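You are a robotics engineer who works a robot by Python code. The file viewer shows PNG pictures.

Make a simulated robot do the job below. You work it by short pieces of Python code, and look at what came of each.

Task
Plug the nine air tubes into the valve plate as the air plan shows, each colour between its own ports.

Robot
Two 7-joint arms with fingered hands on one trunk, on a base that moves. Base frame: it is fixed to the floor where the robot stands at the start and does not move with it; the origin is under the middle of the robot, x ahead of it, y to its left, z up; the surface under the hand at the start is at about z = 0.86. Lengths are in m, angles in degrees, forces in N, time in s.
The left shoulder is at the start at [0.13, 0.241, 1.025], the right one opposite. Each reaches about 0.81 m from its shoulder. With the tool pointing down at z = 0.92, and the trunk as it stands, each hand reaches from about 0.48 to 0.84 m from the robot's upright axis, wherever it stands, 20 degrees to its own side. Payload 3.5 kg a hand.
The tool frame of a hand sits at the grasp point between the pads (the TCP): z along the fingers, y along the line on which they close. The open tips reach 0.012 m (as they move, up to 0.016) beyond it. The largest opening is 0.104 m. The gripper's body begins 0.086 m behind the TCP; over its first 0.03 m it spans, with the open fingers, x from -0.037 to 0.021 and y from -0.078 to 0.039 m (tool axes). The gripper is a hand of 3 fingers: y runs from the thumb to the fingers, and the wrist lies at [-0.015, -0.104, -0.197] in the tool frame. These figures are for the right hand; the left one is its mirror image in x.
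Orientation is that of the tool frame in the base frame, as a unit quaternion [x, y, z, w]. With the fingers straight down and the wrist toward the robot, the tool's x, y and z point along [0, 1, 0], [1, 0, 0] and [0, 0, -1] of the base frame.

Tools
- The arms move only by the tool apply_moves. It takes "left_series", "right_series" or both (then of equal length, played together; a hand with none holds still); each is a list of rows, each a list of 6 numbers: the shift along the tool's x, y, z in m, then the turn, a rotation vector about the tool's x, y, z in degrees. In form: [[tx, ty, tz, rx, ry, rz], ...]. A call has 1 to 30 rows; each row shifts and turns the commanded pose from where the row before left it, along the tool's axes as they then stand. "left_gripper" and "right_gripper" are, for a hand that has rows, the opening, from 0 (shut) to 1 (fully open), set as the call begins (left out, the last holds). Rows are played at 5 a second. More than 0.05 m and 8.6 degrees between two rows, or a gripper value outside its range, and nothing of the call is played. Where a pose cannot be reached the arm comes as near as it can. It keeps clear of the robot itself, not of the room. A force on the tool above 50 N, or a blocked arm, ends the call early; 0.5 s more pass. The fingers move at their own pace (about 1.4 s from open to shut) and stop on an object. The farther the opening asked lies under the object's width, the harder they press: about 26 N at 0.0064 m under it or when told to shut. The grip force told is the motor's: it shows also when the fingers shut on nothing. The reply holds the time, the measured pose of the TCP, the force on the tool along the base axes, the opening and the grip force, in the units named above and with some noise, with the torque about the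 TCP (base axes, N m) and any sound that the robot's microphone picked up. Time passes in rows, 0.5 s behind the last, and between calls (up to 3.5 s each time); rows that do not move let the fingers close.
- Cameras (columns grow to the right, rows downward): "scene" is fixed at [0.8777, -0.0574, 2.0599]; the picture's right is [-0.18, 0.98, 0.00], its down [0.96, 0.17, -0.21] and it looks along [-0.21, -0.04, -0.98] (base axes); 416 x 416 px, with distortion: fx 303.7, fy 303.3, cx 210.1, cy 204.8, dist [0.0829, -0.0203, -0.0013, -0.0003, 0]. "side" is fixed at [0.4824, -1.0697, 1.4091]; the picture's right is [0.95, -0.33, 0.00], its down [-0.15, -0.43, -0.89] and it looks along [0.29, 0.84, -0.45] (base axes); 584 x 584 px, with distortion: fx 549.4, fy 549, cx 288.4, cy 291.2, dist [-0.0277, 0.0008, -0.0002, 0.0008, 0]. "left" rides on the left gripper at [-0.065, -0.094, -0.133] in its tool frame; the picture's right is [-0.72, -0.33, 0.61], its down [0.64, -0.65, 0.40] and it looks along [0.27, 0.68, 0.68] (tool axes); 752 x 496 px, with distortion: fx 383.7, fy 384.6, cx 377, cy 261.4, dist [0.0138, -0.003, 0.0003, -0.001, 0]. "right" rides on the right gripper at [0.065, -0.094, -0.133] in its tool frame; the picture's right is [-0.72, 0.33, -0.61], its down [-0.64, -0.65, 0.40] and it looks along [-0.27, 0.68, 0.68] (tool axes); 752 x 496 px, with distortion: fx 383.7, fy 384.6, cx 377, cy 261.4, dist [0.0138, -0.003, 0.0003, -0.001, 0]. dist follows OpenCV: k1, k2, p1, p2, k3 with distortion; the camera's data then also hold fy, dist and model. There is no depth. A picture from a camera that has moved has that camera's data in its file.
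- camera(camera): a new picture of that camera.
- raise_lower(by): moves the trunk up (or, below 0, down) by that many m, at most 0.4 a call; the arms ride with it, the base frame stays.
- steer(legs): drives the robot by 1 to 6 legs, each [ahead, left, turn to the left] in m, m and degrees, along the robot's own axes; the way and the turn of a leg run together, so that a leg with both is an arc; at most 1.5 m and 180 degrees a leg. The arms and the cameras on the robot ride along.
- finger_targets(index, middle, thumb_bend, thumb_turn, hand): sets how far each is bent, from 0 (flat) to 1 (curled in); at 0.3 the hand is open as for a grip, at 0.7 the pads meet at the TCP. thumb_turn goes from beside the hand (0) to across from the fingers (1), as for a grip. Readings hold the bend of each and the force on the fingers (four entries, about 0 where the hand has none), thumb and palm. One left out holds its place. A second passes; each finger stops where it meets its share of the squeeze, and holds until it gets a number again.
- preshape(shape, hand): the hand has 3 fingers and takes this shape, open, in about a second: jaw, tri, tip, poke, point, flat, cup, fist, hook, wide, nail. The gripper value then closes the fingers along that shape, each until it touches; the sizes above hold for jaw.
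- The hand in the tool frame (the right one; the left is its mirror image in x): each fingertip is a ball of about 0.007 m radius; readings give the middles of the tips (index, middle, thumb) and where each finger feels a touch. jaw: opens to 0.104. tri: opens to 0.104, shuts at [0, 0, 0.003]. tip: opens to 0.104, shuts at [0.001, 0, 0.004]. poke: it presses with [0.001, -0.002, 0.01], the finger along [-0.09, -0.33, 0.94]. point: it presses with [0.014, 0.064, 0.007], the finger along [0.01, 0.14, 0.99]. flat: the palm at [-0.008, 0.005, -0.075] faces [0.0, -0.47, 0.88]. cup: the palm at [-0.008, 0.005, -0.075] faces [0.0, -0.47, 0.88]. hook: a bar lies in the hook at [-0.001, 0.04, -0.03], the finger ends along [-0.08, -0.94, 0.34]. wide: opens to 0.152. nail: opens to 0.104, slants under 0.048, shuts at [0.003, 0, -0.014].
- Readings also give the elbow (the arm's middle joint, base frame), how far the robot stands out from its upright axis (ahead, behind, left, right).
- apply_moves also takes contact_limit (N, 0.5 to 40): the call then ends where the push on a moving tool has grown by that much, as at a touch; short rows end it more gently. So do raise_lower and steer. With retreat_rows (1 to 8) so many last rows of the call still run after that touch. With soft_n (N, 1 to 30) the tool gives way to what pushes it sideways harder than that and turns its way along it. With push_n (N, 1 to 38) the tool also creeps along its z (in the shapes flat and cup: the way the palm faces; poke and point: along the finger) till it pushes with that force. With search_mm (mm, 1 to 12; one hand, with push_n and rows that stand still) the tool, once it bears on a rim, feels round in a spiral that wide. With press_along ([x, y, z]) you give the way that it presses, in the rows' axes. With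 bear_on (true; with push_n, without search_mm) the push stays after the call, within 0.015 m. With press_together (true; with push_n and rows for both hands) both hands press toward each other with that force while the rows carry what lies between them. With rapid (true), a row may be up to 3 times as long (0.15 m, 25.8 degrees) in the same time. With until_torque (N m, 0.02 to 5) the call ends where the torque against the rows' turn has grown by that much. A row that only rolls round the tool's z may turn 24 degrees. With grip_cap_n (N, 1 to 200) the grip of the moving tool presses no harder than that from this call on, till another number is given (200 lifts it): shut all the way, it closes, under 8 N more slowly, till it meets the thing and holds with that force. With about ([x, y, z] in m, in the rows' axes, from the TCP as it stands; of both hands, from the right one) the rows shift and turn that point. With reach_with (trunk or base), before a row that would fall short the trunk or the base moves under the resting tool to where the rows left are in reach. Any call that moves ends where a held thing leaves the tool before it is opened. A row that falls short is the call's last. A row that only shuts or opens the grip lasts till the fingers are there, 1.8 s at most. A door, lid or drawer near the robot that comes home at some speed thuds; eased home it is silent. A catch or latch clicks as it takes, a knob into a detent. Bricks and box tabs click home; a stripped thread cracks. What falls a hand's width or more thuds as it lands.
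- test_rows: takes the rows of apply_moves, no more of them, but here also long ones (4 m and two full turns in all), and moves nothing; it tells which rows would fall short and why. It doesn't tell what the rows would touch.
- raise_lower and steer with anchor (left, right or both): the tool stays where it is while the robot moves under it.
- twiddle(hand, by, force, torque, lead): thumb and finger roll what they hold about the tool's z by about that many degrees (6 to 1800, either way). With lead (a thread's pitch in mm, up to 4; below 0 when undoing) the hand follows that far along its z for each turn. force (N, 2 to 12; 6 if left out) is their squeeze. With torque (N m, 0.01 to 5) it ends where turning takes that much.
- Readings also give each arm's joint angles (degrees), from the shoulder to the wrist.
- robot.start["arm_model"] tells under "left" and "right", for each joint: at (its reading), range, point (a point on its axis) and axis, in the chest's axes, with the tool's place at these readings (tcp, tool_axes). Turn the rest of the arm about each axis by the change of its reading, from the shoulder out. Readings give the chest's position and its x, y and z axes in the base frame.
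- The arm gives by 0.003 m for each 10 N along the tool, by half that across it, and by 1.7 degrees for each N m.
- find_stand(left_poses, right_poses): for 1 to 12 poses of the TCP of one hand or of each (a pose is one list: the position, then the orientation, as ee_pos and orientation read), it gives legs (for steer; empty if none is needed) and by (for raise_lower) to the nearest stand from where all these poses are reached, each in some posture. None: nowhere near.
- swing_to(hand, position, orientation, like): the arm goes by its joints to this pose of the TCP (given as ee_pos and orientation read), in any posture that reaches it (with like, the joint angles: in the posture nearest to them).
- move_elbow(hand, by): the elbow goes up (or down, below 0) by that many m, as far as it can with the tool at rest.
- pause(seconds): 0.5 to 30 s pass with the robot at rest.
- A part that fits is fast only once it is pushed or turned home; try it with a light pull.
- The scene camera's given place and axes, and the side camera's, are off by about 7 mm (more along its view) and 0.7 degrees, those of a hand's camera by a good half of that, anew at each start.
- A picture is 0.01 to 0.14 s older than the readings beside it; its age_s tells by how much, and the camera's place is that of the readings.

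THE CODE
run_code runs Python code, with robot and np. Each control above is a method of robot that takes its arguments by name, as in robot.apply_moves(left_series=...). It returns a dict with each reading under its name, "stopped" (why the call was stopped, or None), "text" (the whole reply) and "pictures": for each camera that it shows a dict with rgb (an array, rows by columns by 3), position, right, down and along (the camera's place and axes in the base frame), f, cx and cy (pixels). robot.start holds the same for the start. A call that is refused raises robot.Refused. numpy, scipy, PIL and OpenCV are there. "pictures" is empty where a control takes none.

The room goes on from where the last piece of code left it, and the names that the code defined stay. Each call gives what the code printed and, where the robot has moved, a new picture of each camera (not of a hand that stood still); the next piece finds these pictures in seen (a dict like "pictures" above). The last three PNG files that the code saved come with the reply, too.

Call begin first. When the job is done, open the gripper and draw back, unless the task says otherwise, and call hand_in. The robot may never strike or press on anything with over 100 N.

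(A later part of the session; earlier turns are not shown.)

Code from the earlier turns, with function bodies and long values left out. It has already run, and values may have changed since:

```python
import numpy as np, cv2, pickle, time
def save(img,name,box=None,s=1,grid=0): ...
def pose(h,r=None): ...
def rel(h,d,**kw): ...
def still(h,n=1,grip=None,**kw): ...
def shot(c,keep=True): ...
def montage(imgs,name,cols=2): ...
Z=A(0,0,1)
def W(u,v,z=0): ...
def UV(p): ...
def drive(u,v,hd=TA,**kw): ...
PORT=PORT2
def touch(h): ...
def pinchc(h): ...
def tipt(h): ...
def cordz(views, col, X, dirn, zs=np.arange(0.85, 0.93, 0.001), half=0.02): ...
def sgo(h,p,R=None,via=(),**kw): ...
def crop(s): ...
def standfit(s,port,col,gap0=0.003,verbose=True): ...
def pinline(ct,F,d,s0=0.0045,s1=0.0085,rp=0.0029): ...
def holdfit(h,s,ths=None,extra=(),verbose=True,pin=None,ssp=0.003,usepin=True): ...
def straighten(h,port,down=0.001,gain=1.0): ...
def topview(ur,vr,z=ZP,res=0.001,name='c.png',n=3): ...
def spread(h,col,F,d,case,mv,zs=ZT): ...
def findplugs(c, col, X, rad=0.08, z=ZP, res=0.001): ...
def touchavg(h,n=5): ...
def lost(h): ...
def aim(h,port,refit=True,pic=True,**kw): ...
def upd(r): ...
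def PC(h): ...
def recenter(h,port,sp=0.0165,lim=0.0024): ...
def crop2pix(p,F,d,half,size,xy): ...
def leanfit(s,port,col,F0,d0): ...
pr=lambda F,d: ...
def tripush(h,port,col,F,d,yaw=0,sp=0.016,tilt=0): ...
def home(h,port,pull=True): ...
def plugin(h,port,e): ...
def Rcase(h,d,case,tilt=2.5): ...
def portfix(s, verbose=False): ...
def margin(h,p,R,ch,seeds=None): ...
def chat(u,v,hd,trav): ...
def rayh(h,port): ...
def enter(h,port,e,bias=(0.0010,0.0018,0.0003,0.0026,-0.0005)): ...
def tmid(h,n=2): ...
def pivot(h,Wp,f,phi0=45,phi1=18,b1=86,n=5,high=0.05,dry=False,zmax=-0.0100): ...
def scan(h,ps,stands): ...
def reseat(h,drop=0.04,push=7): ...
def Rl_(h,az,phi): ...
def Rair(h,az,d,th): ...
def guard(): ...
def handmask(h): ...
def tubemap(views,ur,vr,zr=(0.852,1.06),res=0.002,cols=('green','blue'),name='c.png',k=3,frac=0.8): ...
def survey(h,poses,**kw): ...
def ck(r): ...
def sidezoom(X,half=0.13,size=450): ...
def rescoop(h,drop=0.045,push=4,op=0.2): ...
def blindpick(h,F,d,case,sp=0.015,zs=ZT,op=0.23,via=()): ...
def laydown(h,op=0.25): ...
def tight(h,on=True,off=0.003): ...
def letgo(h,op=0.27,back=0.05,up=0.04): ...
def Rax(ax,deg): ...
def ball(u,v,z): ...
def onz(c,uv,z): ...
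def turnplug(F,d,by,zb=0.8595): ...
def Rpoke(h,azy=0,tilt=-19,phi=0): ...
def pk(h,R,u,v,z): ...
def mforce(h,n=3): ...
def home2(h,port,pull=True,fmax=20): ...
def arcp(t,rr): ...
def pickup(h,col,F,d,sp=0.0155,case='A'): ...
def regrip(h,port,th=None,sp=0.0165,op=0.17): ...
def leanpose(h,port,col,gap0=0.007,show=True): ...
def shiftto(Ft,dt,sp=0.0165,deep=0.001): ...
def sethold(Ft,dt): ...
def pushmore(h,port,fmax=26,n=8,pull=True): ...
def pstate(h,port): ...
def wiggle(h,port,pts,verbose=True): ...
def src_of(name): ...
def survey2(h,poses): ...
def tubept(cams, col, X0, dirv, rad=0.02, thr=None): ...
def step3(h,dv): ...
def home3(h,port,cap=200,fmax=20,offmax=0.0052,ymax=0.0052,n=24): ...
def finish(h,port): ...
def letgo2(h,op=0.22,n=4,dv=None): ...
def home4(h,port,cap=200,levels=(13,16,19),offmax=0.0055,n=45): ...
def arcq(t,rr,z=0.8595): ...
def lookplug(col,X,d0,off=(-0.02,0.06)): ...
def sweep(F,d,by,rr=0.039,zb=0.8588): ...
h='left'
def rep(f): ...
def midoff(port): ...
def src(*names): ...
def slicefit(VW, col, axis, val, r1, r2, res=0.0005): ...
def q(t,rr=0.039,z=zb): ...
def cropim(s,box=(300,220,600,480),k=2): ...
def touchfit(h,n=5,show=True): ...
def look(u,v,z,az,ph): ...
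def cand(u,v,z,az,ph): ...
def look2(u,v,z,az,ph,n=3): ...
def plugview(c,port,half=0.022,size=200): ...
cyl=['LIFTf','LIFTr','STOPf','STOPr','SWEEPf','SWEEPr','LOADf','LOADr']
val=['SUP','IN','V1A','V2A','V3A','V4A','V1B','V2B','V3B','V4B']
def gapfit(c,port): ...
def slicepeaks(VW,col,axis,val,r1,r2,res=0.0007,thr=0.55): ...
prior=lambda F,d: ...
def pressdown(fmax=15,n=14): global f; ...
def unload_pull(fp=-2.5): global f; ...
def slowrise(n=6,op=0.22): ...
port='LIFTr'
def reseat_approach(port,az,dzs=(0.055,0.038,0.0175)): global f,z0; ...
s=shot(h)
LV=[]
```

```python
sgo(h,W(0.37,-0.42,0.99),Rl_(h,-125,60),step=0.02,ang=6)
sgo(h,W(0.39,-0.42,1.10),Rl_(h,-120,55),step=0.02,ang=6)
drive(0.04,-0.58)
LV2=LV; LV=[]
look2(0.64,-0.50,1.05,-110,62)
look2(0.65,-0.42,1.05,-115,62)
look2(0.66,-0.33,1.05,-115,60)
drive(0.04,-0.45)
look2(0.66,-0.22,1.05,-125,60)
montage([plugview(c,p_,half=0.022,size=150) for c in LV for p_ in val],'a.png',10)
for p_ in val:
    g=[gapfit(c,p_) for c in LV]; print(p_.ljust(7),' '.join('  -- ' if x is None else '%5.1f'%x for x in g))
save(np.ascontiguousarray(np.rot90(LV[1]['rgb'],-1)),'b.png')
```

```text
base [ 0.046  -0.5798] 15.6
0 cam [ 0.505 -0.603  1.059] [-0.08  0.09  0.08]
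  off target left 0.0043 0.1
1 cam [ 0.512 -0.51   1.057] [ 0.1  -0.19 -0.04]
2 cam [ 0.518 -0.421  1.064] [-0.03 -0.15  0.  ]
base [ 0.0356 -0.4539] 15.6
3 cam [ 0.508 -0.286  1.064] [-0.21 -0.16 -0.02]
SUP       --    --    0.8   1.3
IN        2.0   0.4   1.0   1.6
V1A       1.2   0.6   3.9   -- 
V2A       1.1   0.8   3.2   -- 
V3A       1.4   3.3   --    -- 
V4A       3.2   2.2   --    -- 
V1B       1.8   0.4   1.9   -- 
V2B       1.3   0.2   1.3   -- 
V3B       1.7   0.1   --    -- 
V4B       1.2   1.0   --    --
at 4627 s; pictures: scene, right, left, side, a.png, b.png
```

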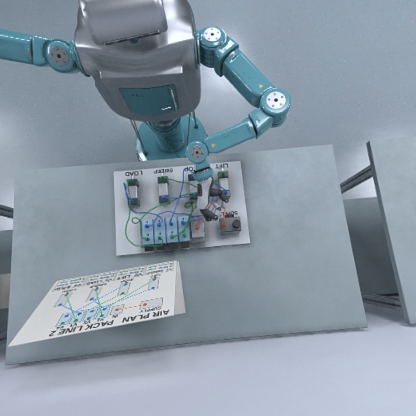

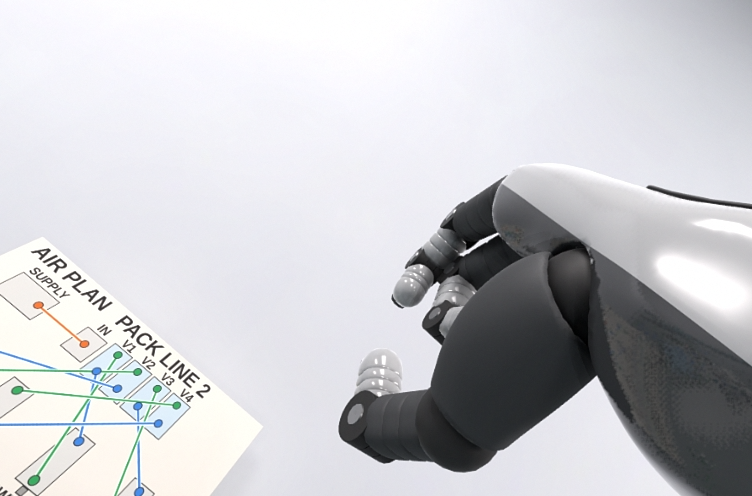

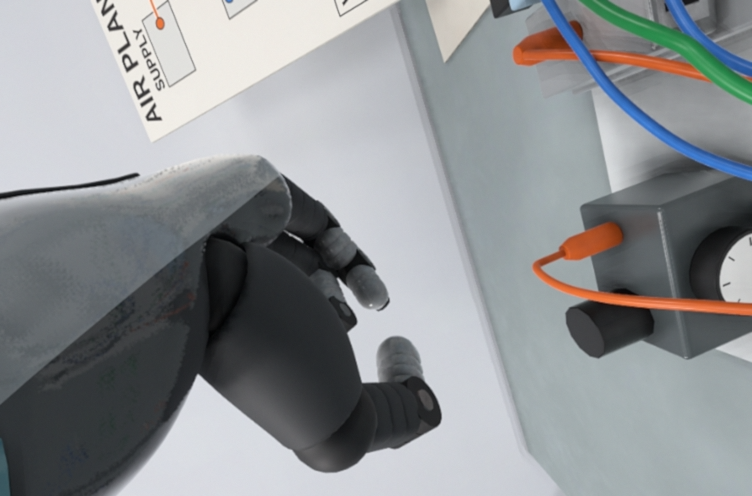

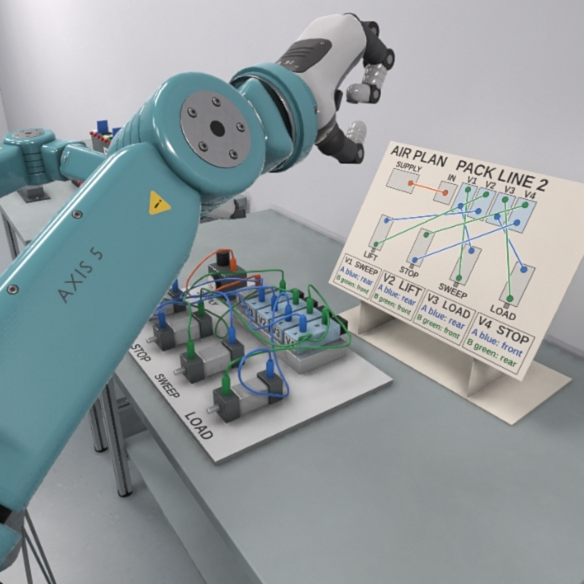

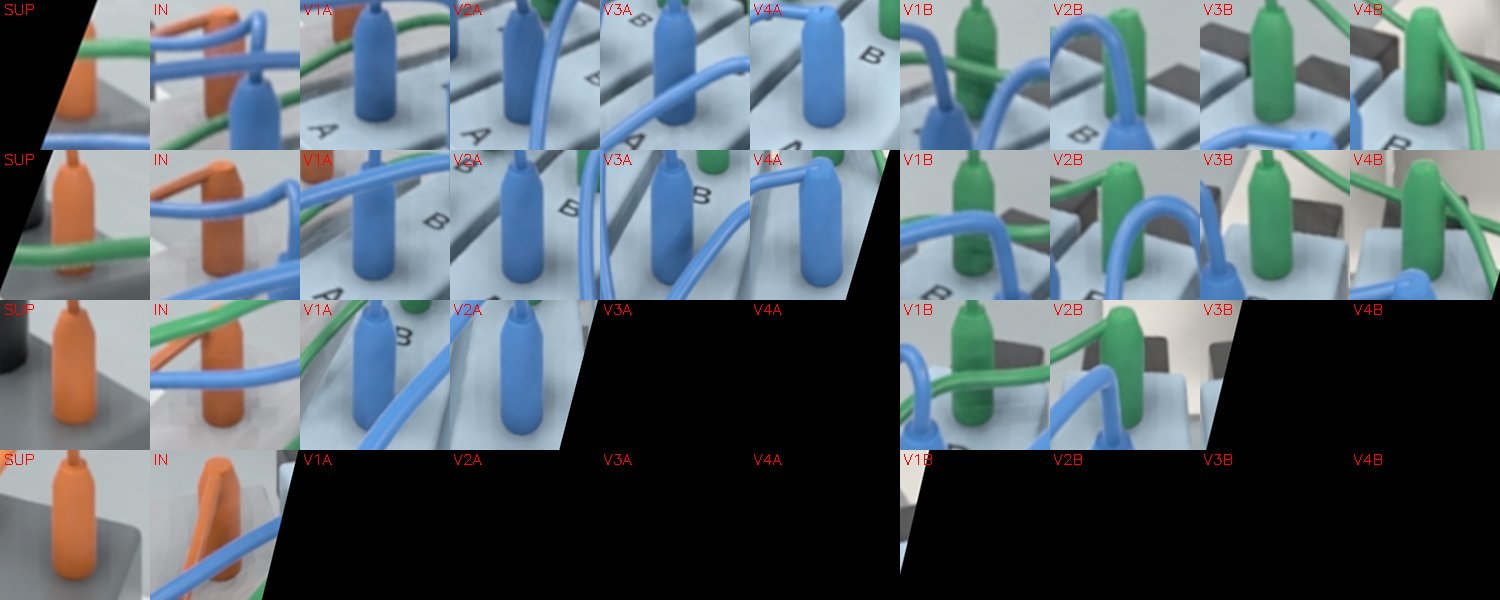

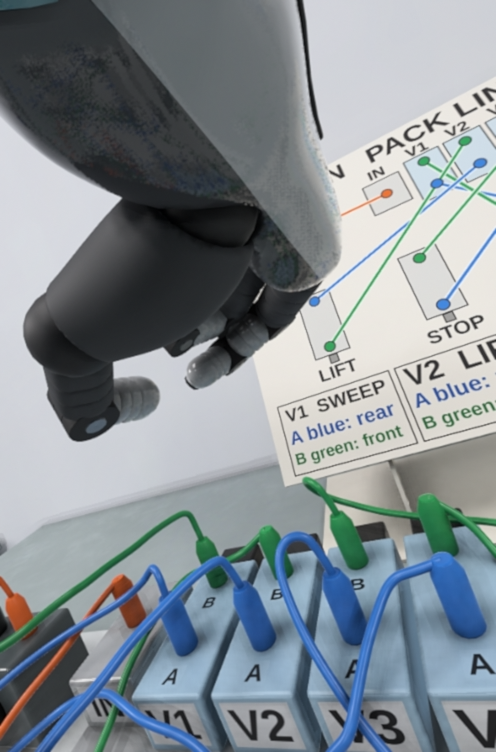

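```python
sgo(h,W(0.60,-0.25,1.14),Rl_(h,-110,35),step=0.025,ang=6)
LV3=LV; LV=[]
drive(0.02,-0.55,anchor='left')
look2(0.55,-0.36,1.22,-128,30)
save(np.ascontiguousarray(np.rot90(LV[-1]['rgb'],-1)),'a.png')
sgo(h,W(0.52,-0.22,1.22),Rl_(h,-100,30),step=0.025,ang=6)
drive(-0.22,-0.36)
upd(robot.preshape(shape='jaw',hand='left')); upd(robot.preshape(shape='jaw',hand='right'))
r=upd(robot.apply_moves(left_series=[[0]*6]*5,right_series=[[0]*6]*5,left_gripper=1.0,right_gripper=1.0))
r=robot.pause(seconds=3); print(r['text'][:900])
print(UV(pose('left')[0]),UV(pose('right')[0]))
p=topview((0.36,0.84),(-0.68,-0.08),z=0.92,res=0.0007,n=5)
```

```text
base [ 0.0172 -0.5445] 15.3
0 cam [ 0.407 -0.398  1.302] [ 0.08 -0.15  0.02]
base [-0.2182 -0.364 ] 15.2
time: 4646.0
left_ee_pos: [0.2828, 0.0402, 1.2185]
left_orientation: [0.65, 0.716, 0.173, -0.187]
left_force: [-0.9, -0.9, 0.2]
left_mean force: [-0.1, -0.14, 0.13]
left_wrist_torque: [-0.04, 0.01, 0.01]
left_gripper_width: 0.1037
left_finger_force: 0.1
left_shape: jaw
left_bend: [0.3, 0.3, 0.3, 0.97]
left_finger forces: [0.1, 0.0, 0.0, 0.0, 0.1, 0.0]
left_fingertips: [[-0.0062, 0.0581, 0.0033], [0.0102, 0.0593, 0.0034], [0.001, -0.0597, 0.0018]]
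left_joint angles: [131.0, 53.4, -79.1, 107.1, 72.7, -105.8, 24.4]
left_elbow: [0.0052, 0.108, 1.2594]
right_ee_pos: [0.4395, -0.6276, 1.3395]
right_orientation: [0.402, 0.762, 0.428, 0.273]
right_force: [-0.6, -0.3, 0.3]
right_mean force: [0.07, -0.08, 0.21]
right_wrist_torque: [0.01, 0.0, -0.01]
right_gripper_width: 0.0958
right_finger_force: 0.2
right_shape: jaw
right_bend: [0.31, 0.3, 0.35, 0.97]
right_finger forces: [0.0, 0.0, 0.0, 0.0, 0.0
[ 0.2833 -0.0366  1.2185] [ 0.2564 -0.722   1.3395]
at 4647 s; pictures: scene, right, left, side, a.png, c.png
```

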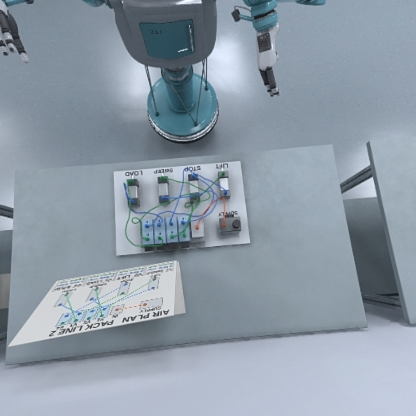

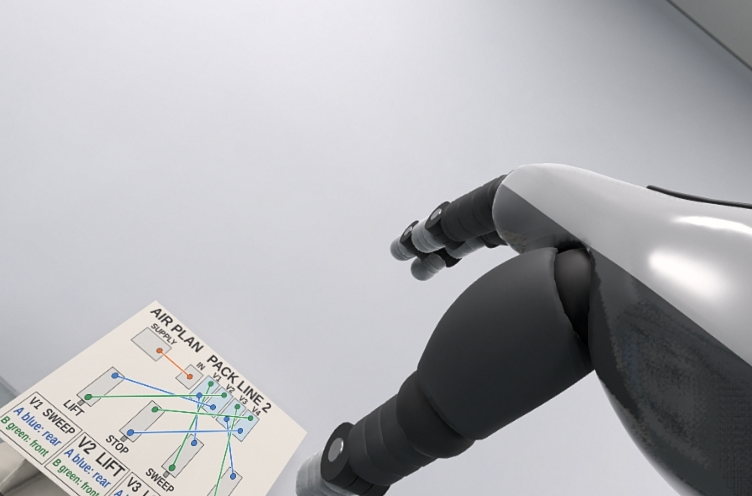

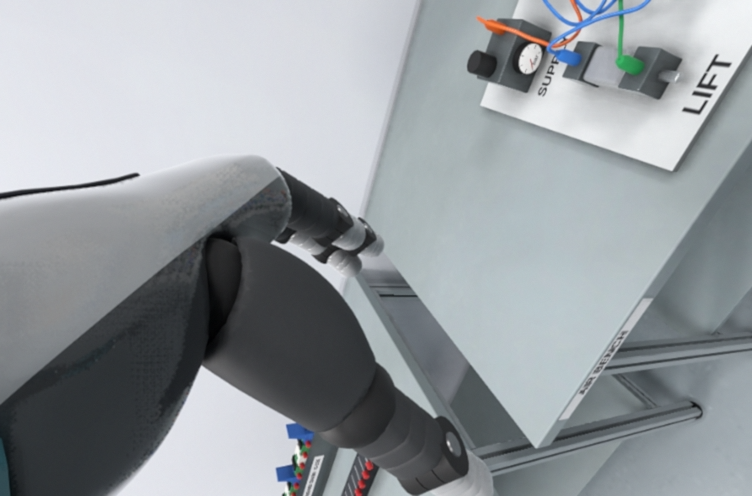

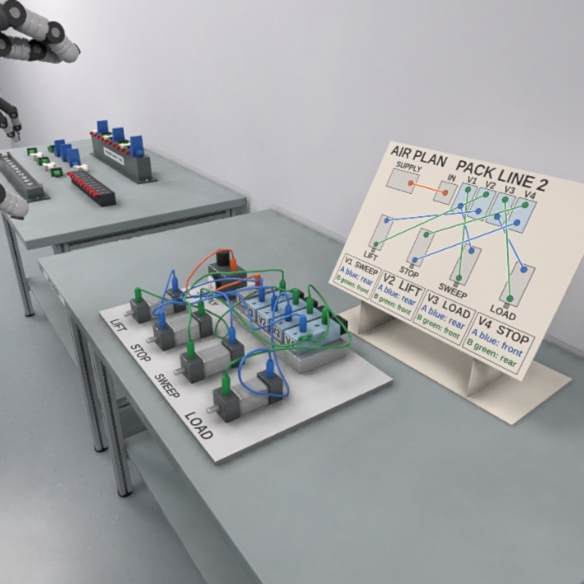

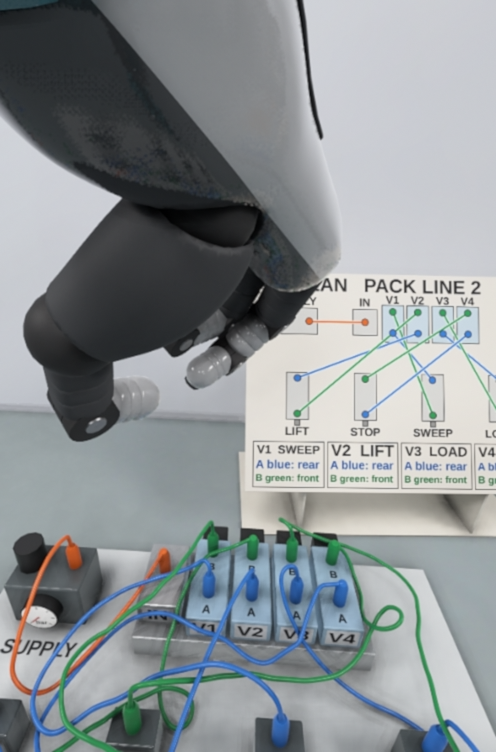

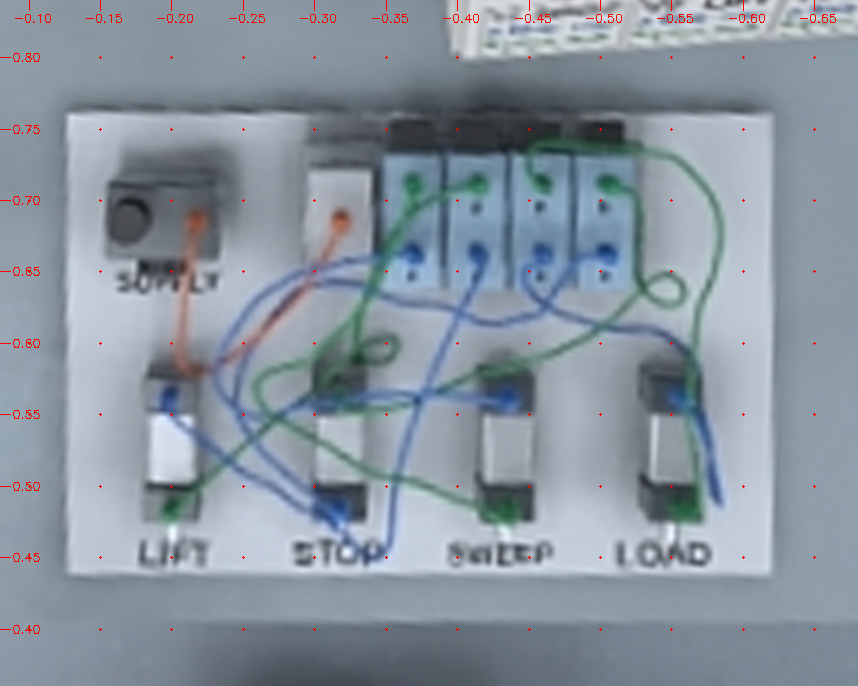

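Request:
hand_in()

```text
Handed in.
```

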